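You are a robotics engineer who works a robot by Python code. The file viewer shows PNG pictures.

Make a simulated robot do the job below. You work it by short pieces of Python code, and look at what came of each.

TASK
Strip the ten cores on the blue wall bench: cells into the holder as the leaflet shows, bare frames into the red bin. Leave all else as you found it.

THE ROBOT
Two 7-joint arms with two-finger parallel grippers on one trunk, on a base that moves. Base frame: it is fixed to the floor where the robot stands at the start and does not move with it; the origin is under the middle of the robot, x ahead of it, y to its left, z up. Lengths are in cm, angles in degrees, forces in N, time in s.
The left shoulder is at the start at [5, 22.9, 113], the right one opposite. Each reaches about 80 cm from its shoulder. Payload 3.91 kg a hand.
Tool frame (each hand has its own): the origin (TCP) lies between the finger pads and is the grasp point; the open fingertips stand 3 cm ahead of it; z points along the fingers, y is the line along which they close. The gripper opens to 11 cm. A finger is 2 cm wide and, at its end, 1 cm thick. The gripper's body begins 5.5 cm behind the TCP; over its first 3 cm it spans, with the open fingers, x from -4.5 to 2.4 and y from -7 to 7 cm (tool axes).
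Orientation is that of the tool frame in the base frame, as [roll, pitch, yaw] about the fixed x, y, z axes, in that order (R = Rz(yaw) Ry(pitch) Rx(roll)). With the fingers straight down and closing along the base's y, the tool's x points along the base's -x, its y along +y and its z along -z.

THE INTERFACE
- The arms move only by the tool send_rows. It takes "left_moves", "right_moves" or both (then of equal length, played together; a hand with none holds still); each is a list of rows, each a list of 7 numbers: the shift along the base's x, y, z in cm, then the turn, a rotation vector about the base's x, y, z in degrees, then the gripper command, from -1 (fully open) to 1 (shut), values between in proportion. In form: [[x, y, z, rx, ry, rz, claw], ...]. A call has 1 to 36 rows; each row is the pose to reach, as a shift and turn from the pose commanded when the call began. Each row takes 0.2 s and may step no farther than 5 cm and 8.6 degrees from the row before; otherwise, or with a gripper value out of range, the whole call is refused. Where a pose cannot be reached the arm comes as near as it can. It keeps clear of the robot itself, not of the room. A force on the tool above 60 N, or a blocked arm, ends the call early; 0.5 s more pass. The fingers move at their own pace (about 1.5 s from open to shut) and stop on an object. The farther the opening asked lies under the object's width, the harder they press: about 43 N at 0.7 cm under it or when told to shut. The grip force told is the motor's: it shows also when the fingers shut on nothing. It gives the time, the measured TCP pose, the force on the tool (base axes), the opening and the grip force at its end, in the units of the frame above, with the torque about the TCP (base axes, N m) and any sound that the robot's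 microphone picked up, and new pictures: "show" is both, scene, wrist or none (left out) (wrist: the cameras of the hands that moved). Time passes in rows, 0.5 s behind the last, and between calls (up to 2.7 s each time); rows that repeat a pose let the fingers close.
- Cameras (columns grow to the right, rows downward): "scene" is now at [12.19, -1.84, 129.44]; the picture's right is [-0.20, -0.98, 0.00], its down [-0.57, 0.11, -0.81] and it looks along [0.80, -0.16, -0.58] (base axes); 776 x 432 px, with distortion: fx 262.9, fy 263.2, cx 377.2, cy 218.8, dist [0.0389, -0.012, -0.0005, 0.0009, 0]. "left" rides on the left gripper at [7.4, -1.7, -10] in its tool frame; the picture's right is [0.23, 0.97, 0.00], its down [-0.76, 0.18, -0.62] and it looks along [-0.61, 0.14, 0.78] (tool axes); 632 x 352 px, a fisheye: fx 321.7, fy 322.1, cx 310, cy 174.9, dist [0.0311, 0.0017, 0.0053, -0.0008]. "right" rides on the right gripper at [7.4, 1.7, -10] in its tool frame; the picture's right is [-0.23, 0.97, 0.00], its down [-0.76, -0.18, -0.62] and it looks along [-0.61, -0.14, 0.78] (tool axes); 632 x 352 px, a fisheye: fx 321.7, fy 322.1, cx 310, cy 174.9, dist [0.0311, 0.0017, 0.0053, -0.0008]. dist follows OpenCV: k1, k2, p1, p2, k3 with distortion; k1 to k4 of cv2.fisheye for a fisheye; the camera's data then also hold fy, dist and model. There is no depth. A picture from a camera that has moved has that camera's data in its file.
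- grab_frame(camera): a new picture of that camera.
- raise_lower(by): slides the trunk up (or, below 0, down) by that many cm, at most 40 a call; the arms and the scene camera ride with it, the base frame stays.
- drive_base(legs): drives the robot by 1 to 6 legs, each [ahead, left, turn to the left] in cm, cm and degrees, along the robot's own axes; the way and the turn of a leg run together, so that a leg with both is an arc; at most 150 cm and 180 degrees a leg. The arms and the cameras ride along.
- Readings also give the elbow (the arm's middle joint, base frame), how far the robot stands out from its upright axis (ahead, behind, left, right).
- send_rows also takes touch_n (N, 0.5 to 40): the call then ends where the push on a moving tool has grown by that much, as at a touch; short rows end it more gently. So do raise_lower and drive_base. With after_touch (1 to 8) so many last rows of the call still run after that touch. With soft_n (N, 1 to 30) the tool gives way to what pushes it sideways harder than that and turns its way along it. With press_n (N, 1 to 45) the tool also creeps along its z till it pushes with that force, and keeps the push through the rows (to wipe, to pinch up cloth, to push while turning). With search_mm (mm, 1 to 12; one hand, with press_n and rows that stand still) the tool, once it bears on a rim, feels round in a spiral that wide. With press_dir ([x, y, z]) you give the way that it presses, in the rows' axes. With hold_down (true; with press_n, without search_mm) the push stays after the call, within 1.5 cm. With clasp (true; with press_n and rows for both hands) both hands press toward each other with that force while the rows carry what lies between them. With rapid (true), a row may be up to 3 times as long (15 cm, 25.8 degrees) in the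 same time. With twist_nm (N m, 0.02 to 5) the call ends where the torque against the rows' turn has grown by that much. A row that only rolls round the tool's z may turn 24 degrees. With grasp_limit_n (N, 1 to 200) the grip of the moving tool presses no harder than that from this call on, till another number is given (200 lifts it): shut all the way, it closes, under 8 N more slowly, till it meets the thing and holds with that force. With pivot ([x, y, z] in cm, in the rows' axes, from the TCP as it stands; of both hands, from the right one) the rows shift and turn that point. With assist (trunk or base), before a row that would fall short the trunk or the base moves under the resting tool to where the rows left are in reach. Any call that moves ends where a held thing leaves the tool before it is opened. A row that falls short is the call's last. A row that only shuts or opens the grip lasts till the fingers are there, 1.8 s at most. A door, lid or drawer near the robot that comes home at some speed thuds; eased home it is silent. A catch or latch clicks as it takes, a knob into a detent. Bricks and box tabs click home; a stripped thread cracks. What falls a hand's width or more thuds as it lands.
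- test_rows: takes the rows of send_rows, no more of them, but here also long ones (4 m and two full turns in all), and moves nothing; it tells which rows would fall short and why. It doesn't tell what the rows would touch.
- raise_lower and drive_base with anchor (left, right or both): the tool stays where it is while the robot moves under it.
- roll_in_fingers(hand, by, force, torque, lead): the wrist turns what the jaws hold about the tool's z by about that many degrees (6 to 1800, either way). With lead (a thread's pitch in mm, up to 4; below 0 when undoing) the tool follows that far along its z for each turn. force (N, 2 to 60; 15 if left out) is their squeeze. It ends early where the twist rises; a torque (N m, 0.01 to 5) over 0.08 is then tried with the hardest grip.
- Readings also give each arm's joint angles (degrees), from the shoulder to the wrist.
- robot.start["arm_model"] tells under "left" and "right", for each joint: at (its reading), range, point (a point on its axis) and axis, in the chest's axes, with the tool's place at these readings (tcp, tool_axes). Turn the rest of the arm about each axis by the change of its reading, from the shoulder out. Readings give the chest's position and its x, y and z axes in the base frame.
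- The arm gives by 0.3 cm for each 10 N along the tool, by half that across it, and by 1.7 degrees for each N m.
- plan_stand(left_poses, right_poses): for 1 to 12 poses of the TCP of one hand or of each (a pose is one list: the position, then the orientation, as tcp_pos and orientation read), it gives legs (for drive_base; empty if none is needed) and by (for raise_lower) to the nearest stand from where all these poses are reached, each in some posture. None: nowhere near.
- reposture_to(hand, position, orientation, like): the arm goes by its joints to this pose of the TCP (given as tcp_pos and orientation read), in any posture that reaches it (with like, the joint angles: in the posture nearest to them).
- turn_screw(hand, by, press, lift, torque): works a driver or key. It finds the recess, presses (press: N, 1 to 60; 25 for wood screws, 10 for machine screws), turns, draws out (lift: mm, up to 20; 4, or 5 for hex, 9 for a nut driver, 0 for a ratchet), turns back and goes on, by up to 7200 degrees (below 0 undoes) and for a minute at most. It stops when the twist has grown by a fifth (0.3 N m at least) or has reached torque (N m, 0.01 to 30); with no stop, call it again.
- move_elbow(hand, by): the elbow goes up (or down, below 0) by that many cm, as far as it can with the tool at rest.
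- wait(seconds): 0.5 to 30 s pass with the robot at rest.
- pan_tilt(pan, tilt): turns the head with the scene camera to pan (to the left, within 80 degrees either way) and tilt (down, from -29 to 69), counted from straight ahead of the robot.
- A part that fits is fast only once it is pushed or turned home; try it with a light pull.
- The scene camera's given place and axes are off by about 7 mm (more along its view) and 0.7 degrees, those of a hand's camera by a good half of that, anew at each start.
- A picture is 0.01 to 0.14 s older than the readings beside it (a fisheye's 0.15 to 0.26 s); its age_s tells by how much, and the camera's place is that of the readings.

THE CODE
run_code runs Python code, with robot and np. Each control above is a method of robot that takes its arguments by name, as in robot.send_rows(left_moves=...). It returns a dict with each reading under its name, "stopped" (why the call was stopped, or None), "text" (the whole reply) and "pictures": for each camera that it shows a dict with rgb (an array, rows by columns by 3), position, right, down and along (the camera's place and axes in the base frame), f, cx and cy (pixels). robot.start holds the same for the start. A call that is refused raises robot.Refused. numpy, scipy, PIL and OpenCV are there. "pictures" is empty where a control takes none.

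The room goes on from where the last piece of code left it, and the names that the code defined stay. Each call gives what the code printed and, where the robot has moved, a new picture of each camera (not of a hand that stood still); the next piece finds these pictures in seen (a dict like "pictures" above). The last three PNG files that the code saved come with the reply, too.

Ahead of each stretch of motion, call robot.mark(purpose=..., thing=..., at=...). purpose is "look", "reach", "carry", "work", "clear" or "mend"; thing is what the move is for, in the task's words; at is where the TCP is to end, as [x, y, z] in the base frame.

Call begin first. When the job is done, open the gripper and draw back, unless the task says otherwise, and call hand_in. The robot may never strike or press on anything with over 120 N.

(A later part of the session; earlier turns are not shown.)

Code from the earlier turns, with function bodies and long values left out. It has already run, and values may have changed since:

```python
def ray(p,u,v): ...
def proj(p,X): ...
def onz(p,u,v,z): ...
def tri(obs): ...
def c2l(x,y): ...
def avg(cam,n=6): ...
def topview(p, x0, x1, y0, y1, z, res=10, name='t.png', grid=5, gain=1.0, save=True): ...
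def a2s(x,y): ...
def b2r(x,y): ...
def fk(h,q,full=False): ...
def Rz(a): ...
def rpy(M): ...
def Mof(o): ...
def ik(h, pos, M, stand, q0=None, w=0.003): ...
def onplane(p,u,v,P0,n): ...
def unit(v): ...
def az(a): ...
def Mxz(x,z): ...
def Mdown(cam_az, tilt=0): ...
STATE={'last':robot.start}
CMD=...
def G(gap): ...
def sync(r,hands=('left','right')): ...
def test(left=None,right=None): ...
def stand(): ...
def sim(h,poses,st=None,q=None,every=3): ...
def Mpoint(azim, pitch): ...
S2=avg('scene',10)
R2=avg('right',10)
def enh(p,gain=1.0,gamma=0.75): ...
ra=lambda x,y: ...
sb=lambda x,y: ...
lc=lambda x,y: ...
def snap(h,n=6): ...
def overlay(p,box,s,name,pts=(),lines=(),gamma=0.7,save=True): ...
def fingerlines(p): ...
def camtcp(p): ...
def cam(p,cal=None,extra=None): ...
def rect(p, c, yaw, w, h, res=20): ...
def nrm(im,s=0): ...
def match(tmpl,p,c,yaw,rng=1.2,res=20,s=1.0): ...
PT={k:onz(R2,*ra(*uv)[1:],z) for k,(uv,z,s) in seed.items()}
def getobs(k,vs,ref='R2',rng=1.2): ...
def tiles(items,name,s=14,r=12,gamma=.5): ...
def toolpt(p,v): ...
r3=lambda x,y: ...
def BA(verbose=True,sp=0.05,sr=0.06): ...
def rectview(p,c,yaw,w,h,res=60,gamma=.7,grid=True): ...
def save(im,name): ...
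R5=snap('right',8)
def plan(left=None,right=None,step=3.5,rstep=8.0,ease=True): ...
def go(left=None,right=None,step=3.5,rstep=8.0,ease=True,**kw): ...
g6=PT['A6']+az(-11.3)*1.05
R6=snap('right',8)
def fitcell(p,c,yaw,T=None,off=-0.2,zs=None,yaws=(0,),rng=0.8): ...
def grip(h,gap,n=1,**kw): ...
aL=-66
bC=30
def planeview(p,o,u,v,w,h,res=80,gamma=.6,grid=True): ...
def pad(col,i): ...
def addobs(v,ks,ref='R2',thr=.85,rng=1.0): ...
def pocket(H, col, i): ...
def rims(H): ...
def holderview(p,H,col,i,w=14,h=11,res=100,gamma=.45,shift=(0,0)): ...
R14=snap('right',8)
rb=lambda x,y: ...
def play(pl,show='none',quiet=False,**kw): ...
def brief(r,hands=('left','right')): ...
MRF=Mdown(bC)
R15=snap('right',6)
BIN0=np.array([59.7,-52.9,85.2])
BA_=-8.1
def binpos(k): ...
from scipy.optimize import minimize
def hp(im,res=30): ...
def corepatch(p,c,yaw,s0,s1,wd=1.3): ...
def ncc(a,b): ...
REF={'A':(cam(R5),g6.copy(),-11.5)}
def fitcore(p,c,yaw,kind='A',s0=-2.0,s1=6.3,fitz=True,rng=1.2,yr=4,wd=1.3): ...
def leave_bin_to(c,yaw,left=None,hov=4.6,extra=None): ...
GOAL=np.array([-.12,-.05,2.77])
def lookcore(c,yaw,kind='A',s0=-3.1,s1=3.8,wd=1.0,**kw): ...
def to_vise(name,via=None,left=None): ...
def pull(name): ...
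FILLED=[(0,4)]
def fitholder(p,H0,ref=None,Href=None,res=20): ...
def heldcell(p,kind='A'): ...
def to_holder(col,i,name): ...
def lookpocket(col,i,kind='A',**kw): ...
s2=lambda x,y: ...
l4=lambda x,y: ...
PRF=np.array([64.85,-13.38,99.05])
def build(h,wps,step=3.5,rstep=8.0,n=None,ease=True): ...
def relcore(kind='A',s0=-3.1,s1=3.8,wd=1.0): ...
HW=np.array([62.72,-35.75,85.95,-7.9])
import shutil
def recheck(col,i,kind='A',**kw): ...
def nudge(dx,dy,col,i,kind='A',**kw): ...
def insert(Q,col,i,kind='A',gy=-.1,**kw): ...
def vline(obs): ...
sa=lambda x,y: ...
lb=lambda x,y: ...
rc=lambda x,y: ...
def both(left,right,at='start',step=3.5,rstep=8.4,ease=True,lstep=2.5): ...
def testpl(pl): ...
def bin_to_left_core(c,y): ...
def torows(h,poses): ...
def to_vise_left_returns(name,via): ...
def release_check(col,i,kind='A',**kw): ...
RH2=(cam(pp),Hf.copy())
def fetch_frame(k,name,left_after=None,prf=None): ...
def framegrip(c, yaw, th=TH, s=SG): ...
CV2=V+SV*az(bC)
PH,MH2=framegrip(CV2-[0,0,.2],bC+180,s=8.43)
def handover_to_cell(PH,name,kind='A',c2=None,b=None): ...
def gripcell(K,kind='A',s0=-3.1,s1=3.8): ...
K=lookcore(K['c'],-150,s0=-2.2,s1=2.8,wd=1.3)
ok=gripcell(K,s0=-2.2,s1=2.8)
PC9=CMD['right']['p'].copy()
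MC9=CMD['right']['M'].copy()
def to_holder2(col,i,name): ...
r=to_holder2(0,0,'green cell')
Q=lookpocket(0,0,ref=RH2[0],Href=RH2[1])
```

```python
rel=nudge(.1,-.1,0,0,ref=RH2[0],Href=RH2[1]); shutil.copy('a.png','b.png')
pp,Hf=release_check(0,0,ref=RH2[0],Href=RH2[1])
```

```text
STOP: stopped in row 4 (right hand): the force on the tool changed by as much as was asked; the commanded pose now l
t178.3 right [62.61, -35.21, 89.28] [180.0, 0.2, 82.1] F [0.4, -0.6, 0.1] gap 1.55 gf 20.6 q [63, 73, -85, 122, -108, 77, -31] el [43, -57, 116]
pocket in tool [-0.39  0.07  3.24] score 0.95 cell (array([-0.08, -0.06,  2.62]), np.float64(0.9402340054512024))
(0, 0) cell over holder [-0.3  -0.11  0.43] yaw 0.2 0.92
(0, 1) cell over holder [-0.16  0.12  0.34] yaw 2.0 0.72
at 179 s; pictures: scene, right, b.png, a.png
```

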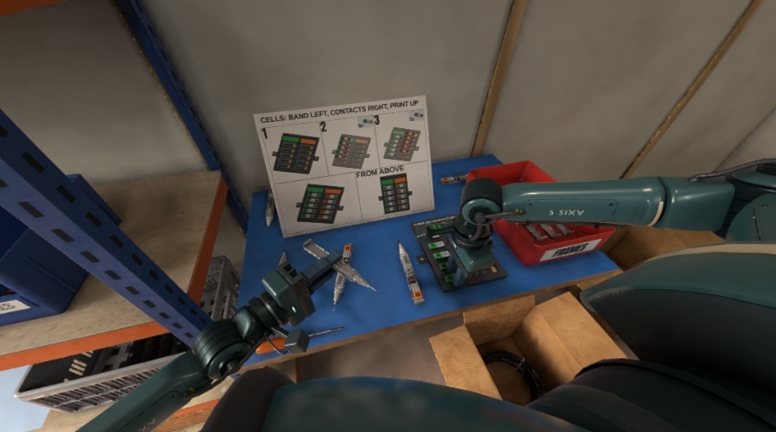

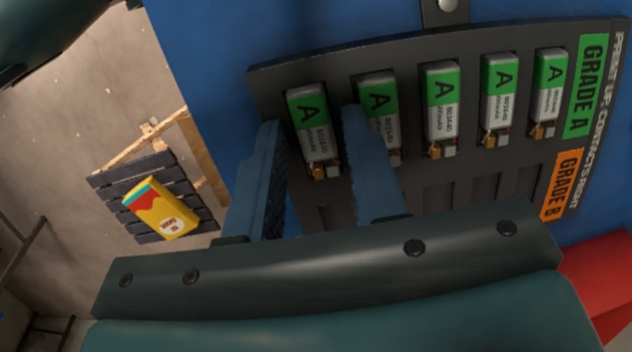

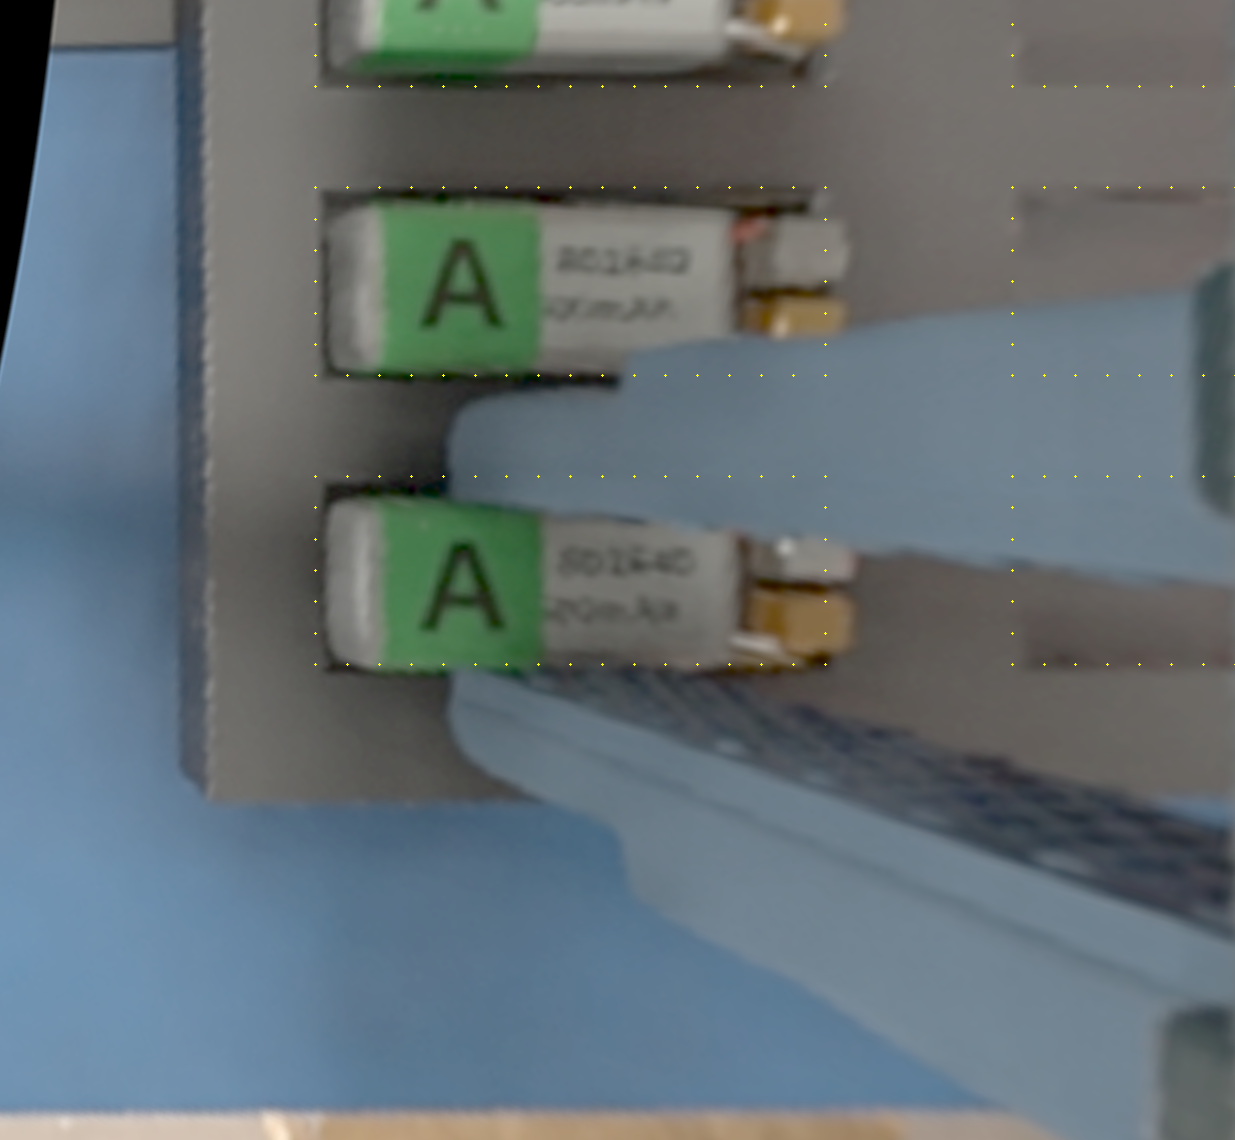

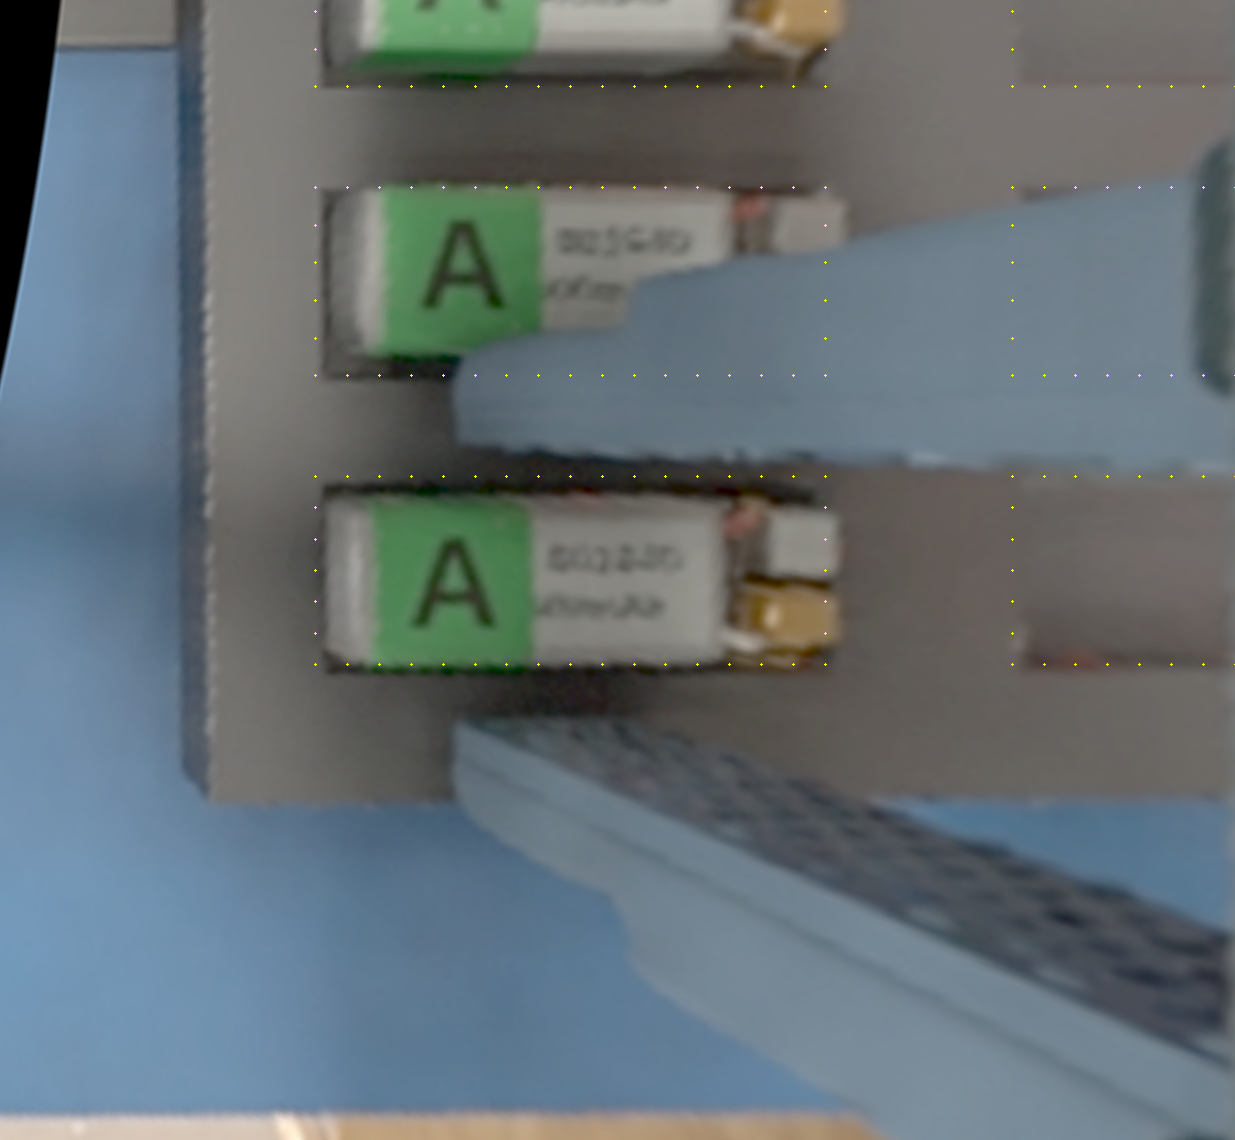

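```python
print(STATE['last']['right_finger_gap'],CMD['right']['g'],STATE['last']['text'][-300:])
FILLED.append((0,0))
save(holderview(pp,Hf,0,2,12,17,75,shift=(0.5,0)),'a.png')
```

```text
2.13 0.6090909090909091 about the tool's z of: [200.0, -140.0]
trunk travel left (down, up): [-42.6, 7.7]
robot x, y, heading: [27.75, -4.71, -0.4]
stands out: [42.6, 29.5, 45.8, 58.4]
chest position: [28.01, -4.46, 120.52]
chest axes: [[1.0, -0.0045, 0.0], [0.0045, 1.0, 0.0], [0.0, 0.0, 1.0]]
head pan, tilt: [-22.0, 44.1]
at 179 s; pictures: a.png
```

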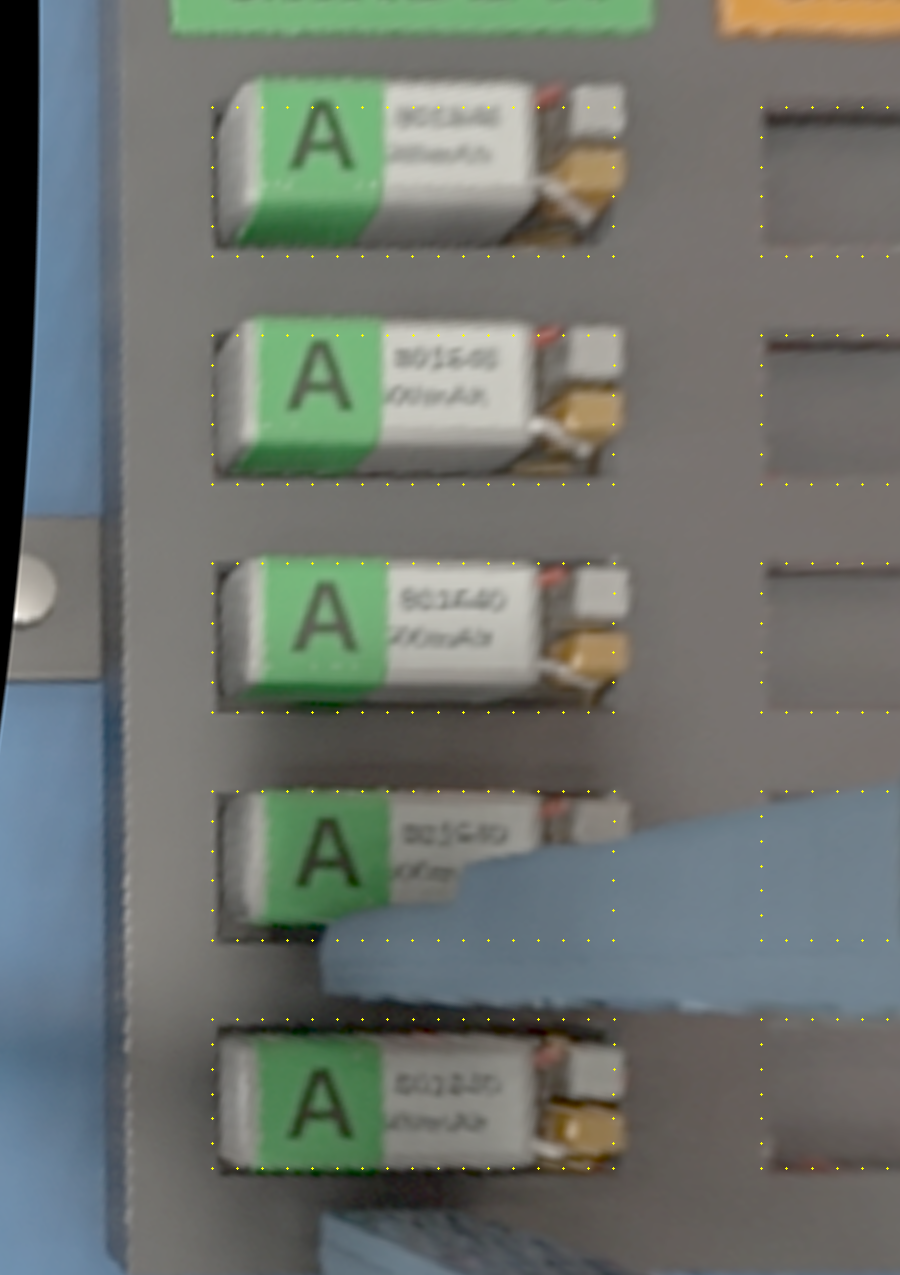

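```python
def fetch_frame_far(b,name,PC,MC):
    p=CMD['right']['p'].copy(); P_=PC-[0,0,.65]; a=rpy(MC)[2]
    robot.mark(purpose='reach',thing='bare frame of the '+name,at=P_.tolist())
    w=[(p+[0,0,1.6],None,None),(p+[3,5,9],Mdown(68),G(3.3)),(P_+az(-55)*5+[0,0,4.5],Mdown(a+4),None),(P_+[0,0,2.8],MC,None),(P_,None,None)]
    go(right=w,ease=False,quiet=True)
    r=grip('right',0,1,grasp_limit_n=22)
    assert 1.8<r['right_finger_gap']<2.1
    robot.mark(purpose='carry',thing='bare frame into the red bin',at=b.tolist())
    grip('left',3.4,1,quiet=True)
    p=CMD['right']['p'].copy()
    w=[(p+az(aL)*4.5,None,None),(np.r_[b[:2],98.5]+[0,4,0],Mdown(BA_),None),(np.r_[b[:2],96],None,None),(b+[0,0,.9],None,None)]
    test(right=w); go(right=w,ease=False,quiet=True)
    p=CMD['right']['p'].copy()
    return go(right=[(p-[0,0,1.5],None,None)],step=.4,ease=False,touch_n=3)
b=BIN0+az(BA_)*18.5+az(BA_-90)*6.1+[0,0,3+1.7]
r=fetch_frame_far(b,'fifth core',PC9,MC9)
c8,y8,sc=fitcore(R6,PT['B8']+az(-11)*1.05+[0,0,.05],-11,s0=-.2,s1=6,wd=1.2,fitz=False); print(c8,y8,sc)
```

```text
t183.0 right [72.95, -8.72, 98.88] [179.7, -0.3, 29.7] F [-0.3, -0.2, 0.0] gap 1.95 gf 20.9 q [79, 20, -80, 95, -100, 96, 43] el [62, -37, 115]
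every row is in reach
STOP: stopped in row 5 (right hand): the force on the tool changed by as much as was asked; the commanded pose now l
t189.3 right [77.1, -61.41, 89.95] [179.6, -0.2, -8.3] F [-0.1, 0.5, -0.2] gap 1.95 gf 21.1 q [67, 60, -74, 50, -96, 79, -4] el [48, -53, 114]
[ 63.1  -26.19  86.1 ] -9.504149821497634 0.791104257106781
at 189 s; pictures: scene, right, left
```

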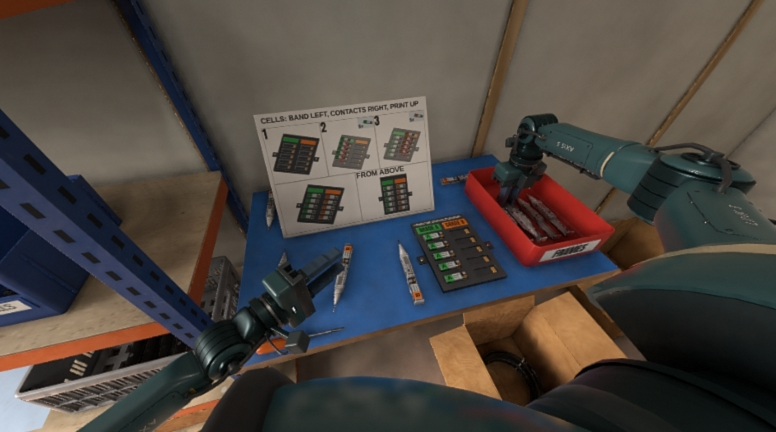

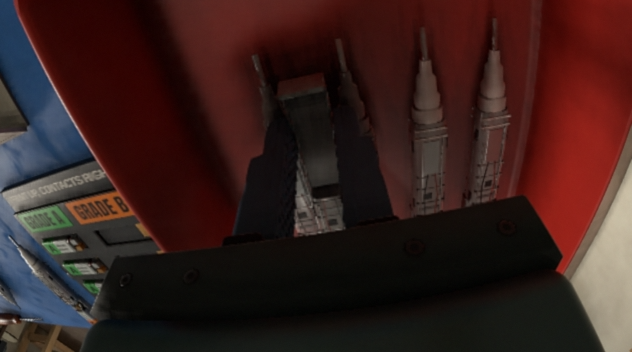

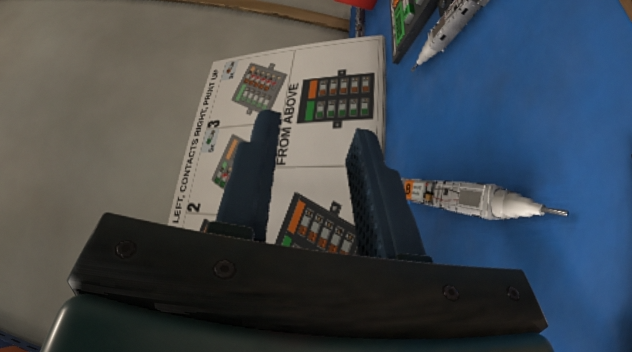

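```python
c8=np.array([63.08,-26.18,86.1]); y8=-10.3
robot.mark(purpose='reach',thing='orange cell of the sixth core',at=[c8[0],c8[1],88.85])
r=leave_bin_to(c8,y8)
K=lookcore(c8,y8,s0=-.15,s1=6.3,wd=1.3)
p=K['p']; t,M=camtcp(p)
for s0,s1,wd in((-3.1,3.8,1.0),(-2.2,3.0,1.3),(-.6,3.8,1.3),(-.6,7.5,1.3)):
    cc,yy,sc=fitcore(p,c8,y8,s0=s0,s1=s1,wd=wd); print((s0,s1,wd),round(yy,2),round(sc,2),'tool',M.T@(cc-t))
save(np.vstack([rectview(p,K['c']+az(K['yaw'])*2,K['yaw'],11,3,120),rectview(R5,g6+az(-11.5)*2,-11.5,11,3,120)]),'a.png')
```

```text
t195.8 right [63.05, -26.36, 90.59] [179.6, -0.1, 169.4] F [-0.6, -0.5, -0.3] gap 2.76 gf 0.0 q [65, 58, -85, 124, -110, 84, -104] el [49, -53, 114]
core [ 63.23 -26.35  85.71] yaw -10.06 score 0.80 tool [-0.25 -0.01  4.75] dyaw 0.43 cmd [ 63.07 -26.22  90.68]
(-3.1, 3.8, 1.0) -13.78 0.76 tool [-0.12  0.13  4.56]
(-2.2, 3.0, 1.3) -12.98 0.76 tool [-0.04  0.12  4.41]
(-0.6, 3.8, 1.3) -11.34 0.88 tool [-0.16  0.03  4.63]
(-0.6, 7.5, 1.3) -10.42 0.79 tool [-0.17  0.02  4.65]
at 196 s; pictures: scene, right, a.png
```

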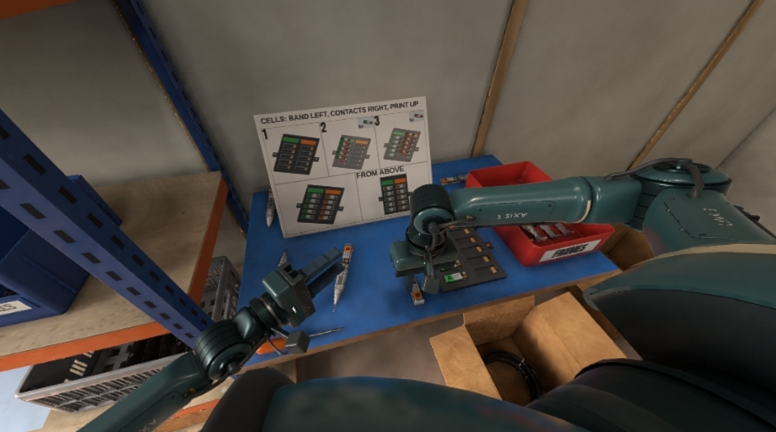

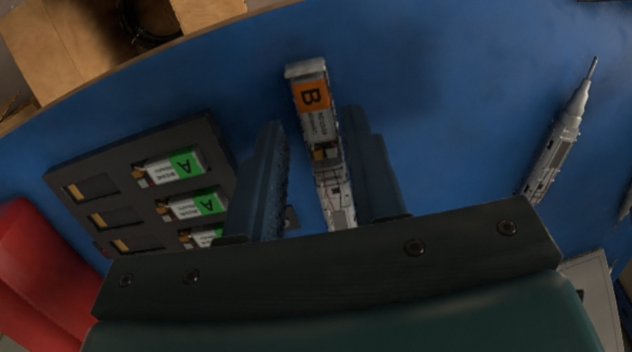

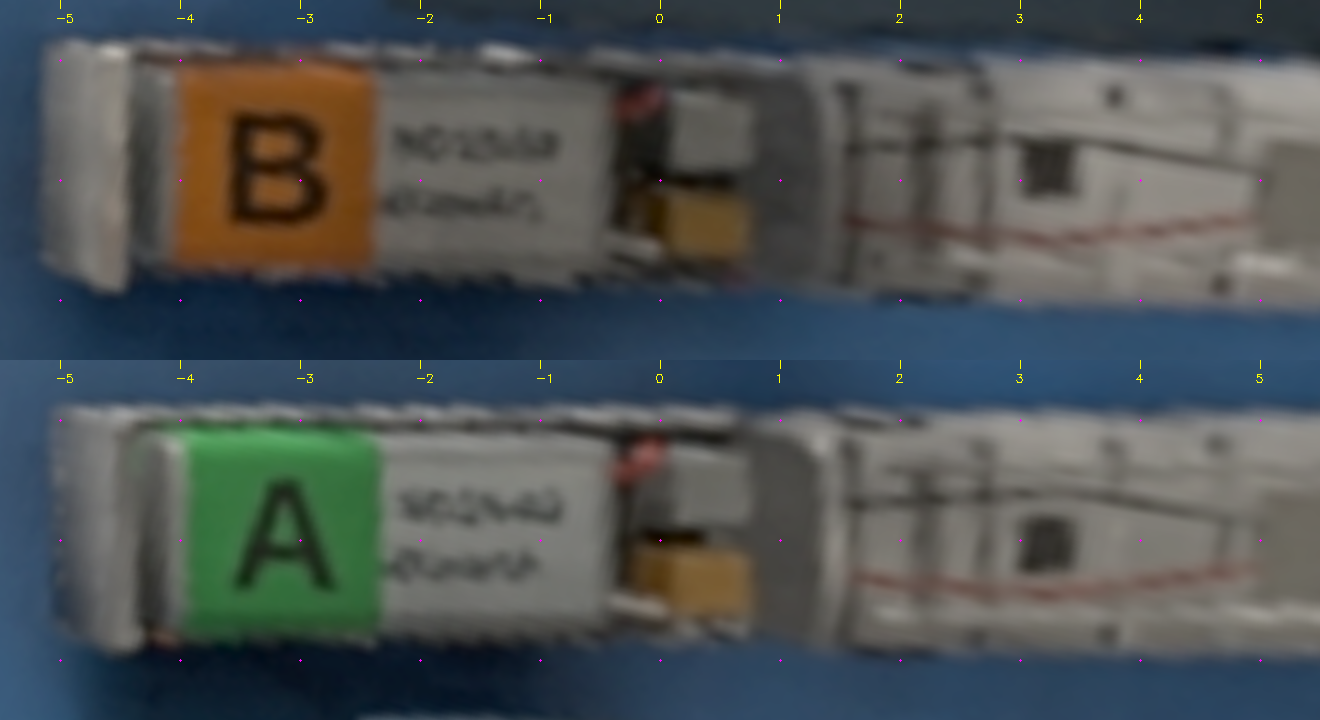

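```python
def fitmasked(p,c,yaw,s0=-3.1,s1=3.8,wd=1.5):
    q=cam(p); g=lambda im:hp(np.repeat(im[...,2:3],3,2))
    T=g(corepatch(*REF['A'],s0,s1,wd)); ss=s0+(np.arange(T.shape[1])+.5)/30; m=np.ones(T.shape,bool); m[:,(ss>-1.8)&(ss<-.5)]=False
    m0=np.array(c)+az(yaw)*(s0+s1)/2; d=m0-q['position']; d=d/-d[2]
    def pose(x): y=yaw+x[2]*10; return m0+[x[0],x[1],0]-d*x[3]*3-az(y)*(s0+s1)/2,y
    f=lambda x:-ncc(g(corepatch(q,*pose(x),s0,s1,wd))[m],T[m])
    s=minimize(f,np.zeros(4),method='Nelder-Mead',options=dict(initial_simplex=np.vstack([np.zeros(4),np.eye(4)*.06]),xatol=1e-3,fatol=1e-5)); return (*pose(s.x),-s.fun)
cB,yB,sc=fitmasked(p,K['c'],-10.9); print(cB,yB,sc,M.T@(cB-t))
save(np.vstack([rectview(p,cB+az(yB)*2,yB,11,3,120),rectview(R5,g6+az(-11.5)*2,-11.5,11,3,120)]),'b.png')
```

```text
[ 63.08 -26.27  85.94] -11.099301550415786 0.8466121554374695 [-0.08  0.05  4.52]
at 196 s; pictures: b.png
```

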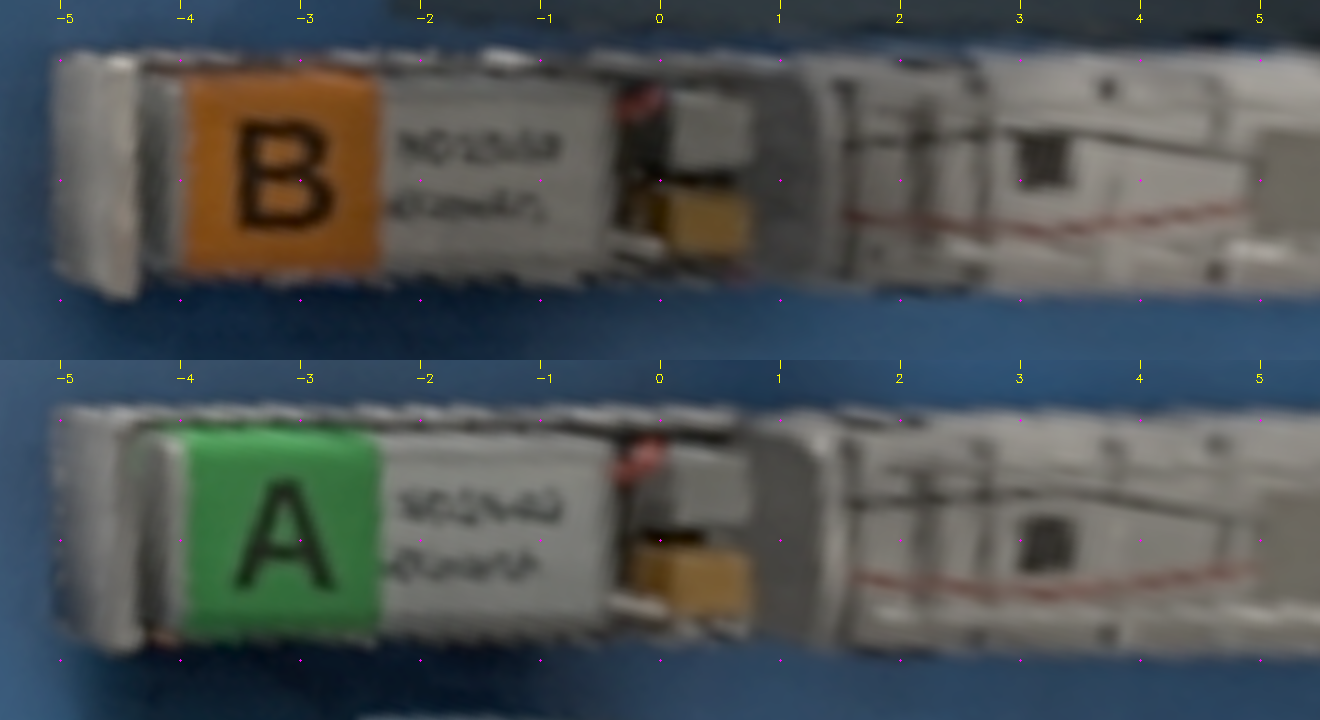

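```python
cB2=onz(cam(p),*proj(cam(p),cB),cB[2]-.04); REF['B']=(cam(p),cB2,-10.95)
K=lookcore(cB2,-10.95,'B')
ok=gripcell(K,'B'); assert ok
r=to_vise('sixth core')
r=pull('orange cell'); assert 'pop' in r['text'] and 1.45<r['right_finger_gap']<1.65
r=to_holder(1,4,'orange cell')
RH3=(cam(R14),fitholder(R14,HW)[0]); print(RH3[1])
Q=lookpocket(1,4,'B')
```

```text
core [ 63.1  -26.28  85.9 ] yaw -10.95 score 1.00 tool [-0.1   0.04  4.56] dyaw -0.46 cmd [ 63.07 -26.22  90.68]
before closing [-0.05 -0.01  3.02] 0.96
t198.1 right [63.05, -25.97, 89.02] [179.7, -0.1, 169.1] F [-0.5, -0.5, 1.0] gap 1.57 gf 20.9 q [63, 57, -86, 123, -112, 82, -103] el [49, -52, 112]
gripped (array([-0.24, -0.04,  2.85]), np.float64(0.9446420669555664))
t200.6 right [64.92, -13.31, 99.8] [179.6, 0.1, -150.3] F [-1.4, -0.3, 0.0] gap 1.57 gf 20.9 q [78, 33, -81, 118, -98, 97, -127] el [59, -43, 115]
t201.4 left [68.37, -9.66, 96.6] [-90.1, -0.1, -155.8] F [-0.8, -0.5, -0.2] gap 1.4 gf 42.6 q [30, 35, -68, 110, -133, 0, -97] el [47, 34, 98]
t203.8 right [64.95, -13.1, 102.36] [179.8, -0.3, -149.9] F [-1.2, 0.1, 0.4] gap 1.57 gf 21.0 q [80, 32, -78, 118, -94, 99, -126] el [60, -42, 117]
  >> heard: pop
t208.2 right [73.78, -44.32, 90.43] [179.7, -0.1, 81.8] F [-0.2, -0.5, -1.2] gap 1.57 gf 21.3 q [65, 66, -77, 91, -100, 80, -57] el [46, -55, 115]
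[ 62.78 -35.79  86.46  -7.85]
holder [ 62.91 -35.85  86.07  -8.69] score 0.91 pocket in tool [-0.54 -0.01  4.24] dyaw -0.62 cell [-0.38 -0.08  3.11] 0.92 cmd [ 73.79 -44.39  90.41]
at 208 s; pictures: scene, right, left, a.png
```

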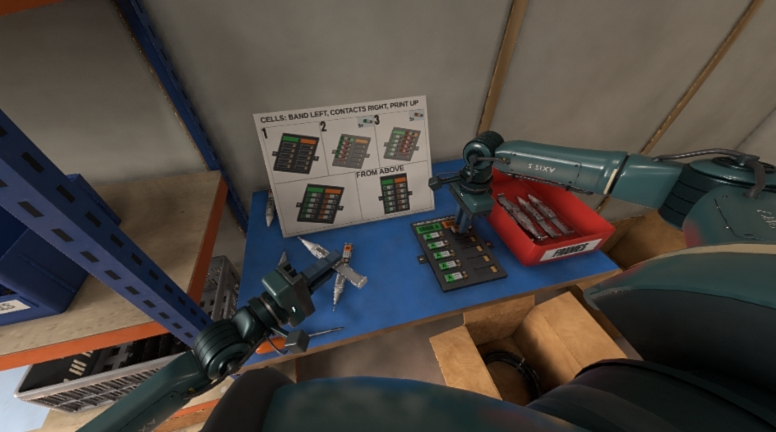

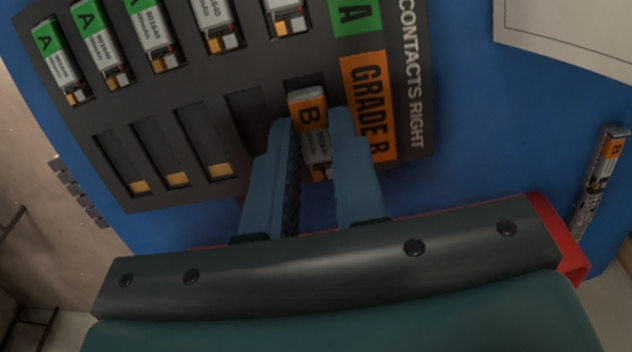

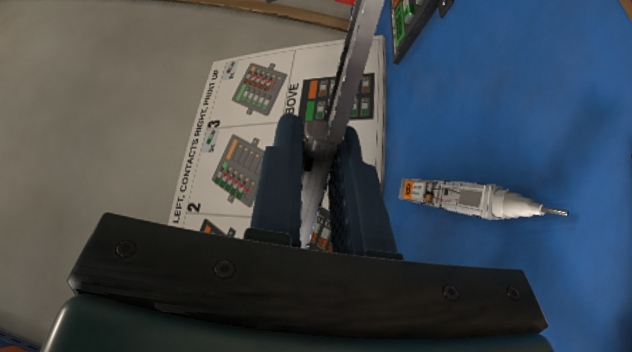

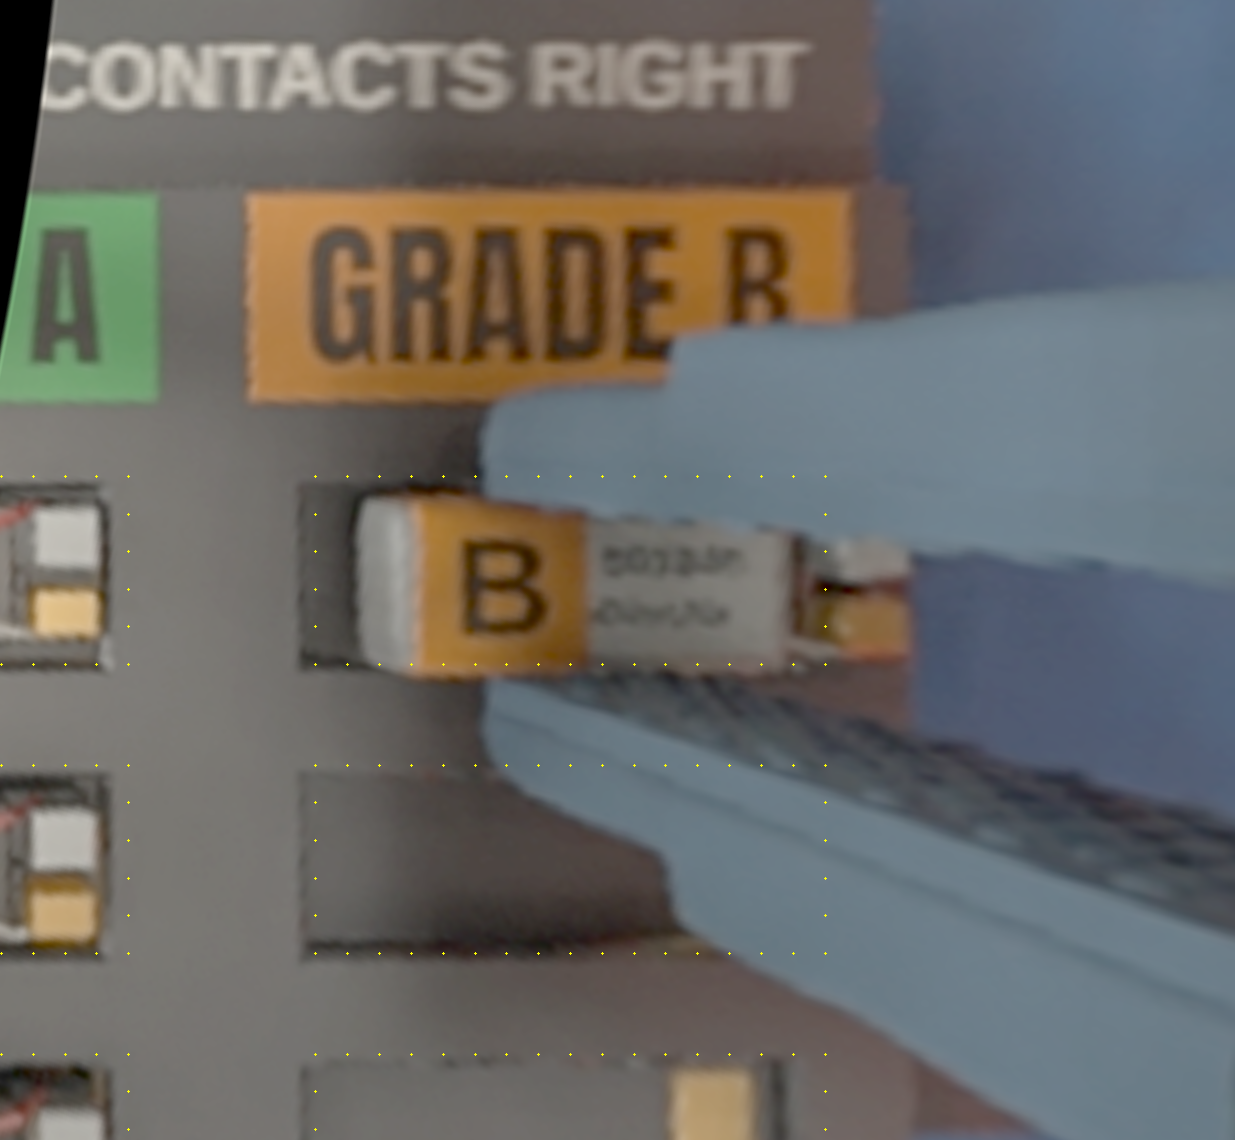

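```python
Hq=Q['H'].copy(); Hq[:3]+=az(Hq[3]+90)*.18+az(Hq[3]+180)*.06
RB=(cam(Q['p']),Hq); t,M=camtcp(Q['p'])
Q['rel']=M.T@(pocket(Hq,1,4)-t)-[0,0,.05]; Q['cell']=np.array([-.24,-.05,2.85]); print(Q['rel'])
rel=insert(Q,1,4,'B',gy=-.1,ref=RB[0],Href=RB[1])
```

```text
[-0.36 -0.06  4.19]
shift [ 0.04  0.02 -1.09] goal [-0.38 -0.1   3.1 ]
STOP: stopped in row 7 (right hand): the force on the tool changed by as much as was asked; the commanded pose now l
t210.2 right [74.01, -44.36, 89.34] [179.7, -0.1, 81.8] F [-0.1, -0.9, 0.6] gap 1.57 gf 21.5 q [64, 65, -78, 90, -101, 79, -57] el [46, -55, 114]
pocket in tool [-0.4  -0.02  3.2 ] score 0.98 cell (array([-0.42, -0.09,  3.19]), np.float64(0.9181480407714844))
at 210 s; pictures: scene, right, a.png
```

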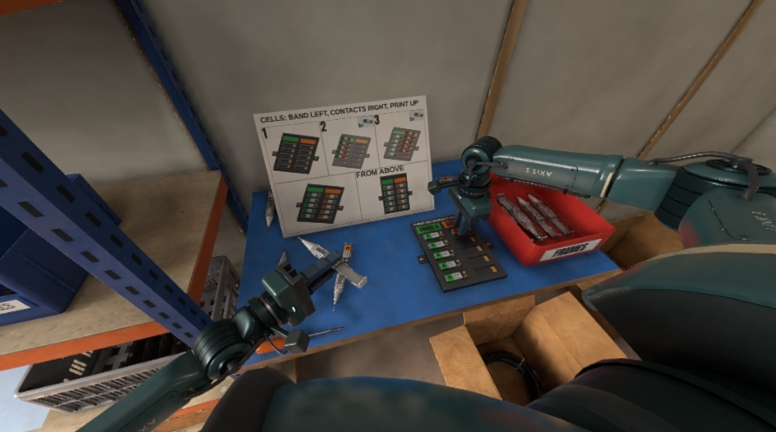

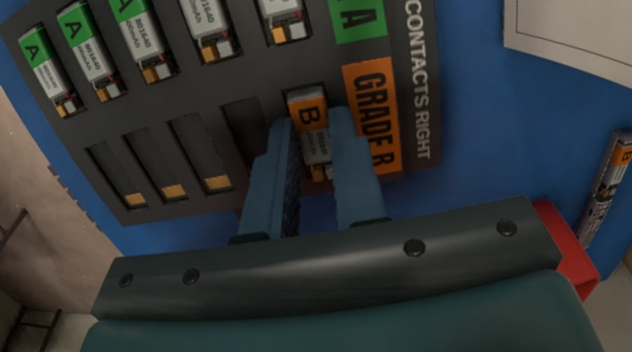

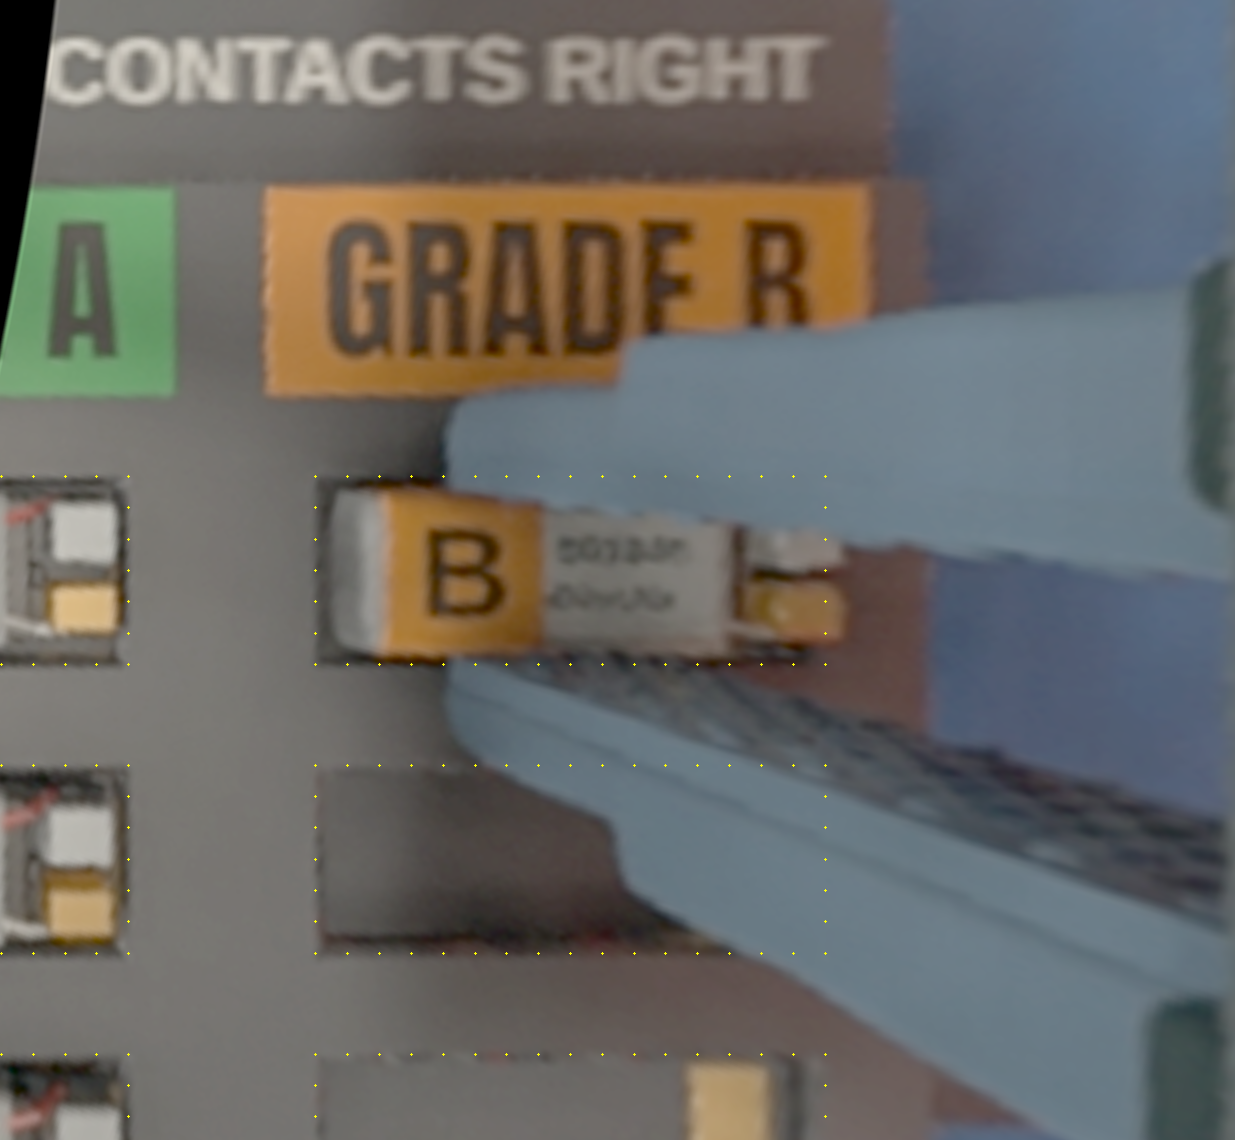

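```python
def release_check(col,i,kind='A',gap=2.0,**kw):
    robot.mark(purpose='clear',thing='cell in the holder',at=(CMD['right']['p']+[0,0,2]).tolist())
    r=grip('right',gap,1,quiet=True); print('gap',r['right_finger_gap'],r['time_s'])
    p=snap('right',8); t,M=camtcp(p); Hf,sc=fitholder(p,HW,**kw)
    save(holderview(p,Hf,col,i,13,12,95,shift=(0.5,0)),'a.png'); return p,Hf
def fetch_frame(k,name,left_after=None,prf=None):
    p=CMD['right']['p'].copy(); PRF_=PRF if prf is None else prf
    robot.mark(purpose='reach',thing='bare frame of the '+name,at=PRF_.tolist())
    w=[(p+[0,0,1.6],None,None),(p+[-1,5,9],Mdown(68),G(3.3)),(PRF_+[0,-4,4.2],Mdown(bC+6),None),(PRF_+[0,0,2.8],MRF,None),(PRF_,None,None)]
    go(right=w,ease=False,quiet=True)
    r=grip('right',0,1,grasp_limit_n=22)
    assert 1.8<r['right_finger_gap']<2.1
    b=binpos(k) if np.isscalar(k) else k; robot.mark(purpose='carry',thing='bare frame into the red bin',at=b.tolist())
    grip('left',3.4,1,quiet=True)
    p=CMD['right']['p'].copy()
    w=[(p+az(aL)*4.5,None,None),(np.r_[b[:2],98.5]+[0,4,0],Mdown(BA_),None),(np.r_[b[:2],95.5],None,None),(b+[0,0,.9],None,None)]
    go(right=w,left=left_after,ease=False,quiet=True)
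    p=CMD['right']['p'].copy()
    return go(right=[(p-[0,0,1.5],None,None)],step=.4,ease=False,touch_n=3)
pp,Hf=release_check(1,4,'B',ref=RB[0],Href=RB[1]); FILLED.append((1,4))
assert STATE['last']['right_finger_gap']>1.85
r=fetch_frame(4,'sixth core')
c5,y5,sc=fitcore(R15,[79.7,-15.4,86.1],153.5,'B',s0=-2.5,s1=6,wd=1.3,fitz=False); print(c5,y5,sc)
c5b,y5b,sc=fitcore(R5,[79.7,-15.4,86.1],153.5,'B',s0=1.5,s1=8,wd=1.3,fitz=False); print(c5b,y5b,sc)
save(np.vstack([rectview(p,np.array([79.7,-15.4,86.1])+az(153.5)*6,153.5,20,4,65) for p in(R2,R5,S2)]),'b.png')
```

```text
gap 1.96 210.8
t214.8 right [64.69, -13.52, 99.0] [179.7, -0.1, 30.0] F [-1.1, 1.6, -0.3] gap 1.93 gf 20.7 q [78, 33, -81, 118, -99, 97, 54] el [59, -43, 115]
STOP: stopped in row 4 (right hand): the force on the tool changed by as much as was asked; the commanded pose now l
t221.4 right [65.18, -67.56, 90.0] [179.9, -0.1, -8.3] F [0.0, 0.4, 0.6] gap 1.93 gf 20.5 q [58, 82, -76, 68, -87, 72, -7] el [38, -58, 118]
code47:6: RuntimeWarning: invalid value encountered in scalar divide
  def ncc(a,b): a=a-a.mean();b=b-b.mean(); return float((a*b).sum()/np.sqrt((a*a).sum()*(b*b).sum()))
[ 80.12 -17.04  86.1 ] 149.5 nan
[ 78.79 -15.58  86.1 ] 152.1543109559933 0.5937751531600952
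at 221 s; pictures: scene, right, left, a.png, b.png
```

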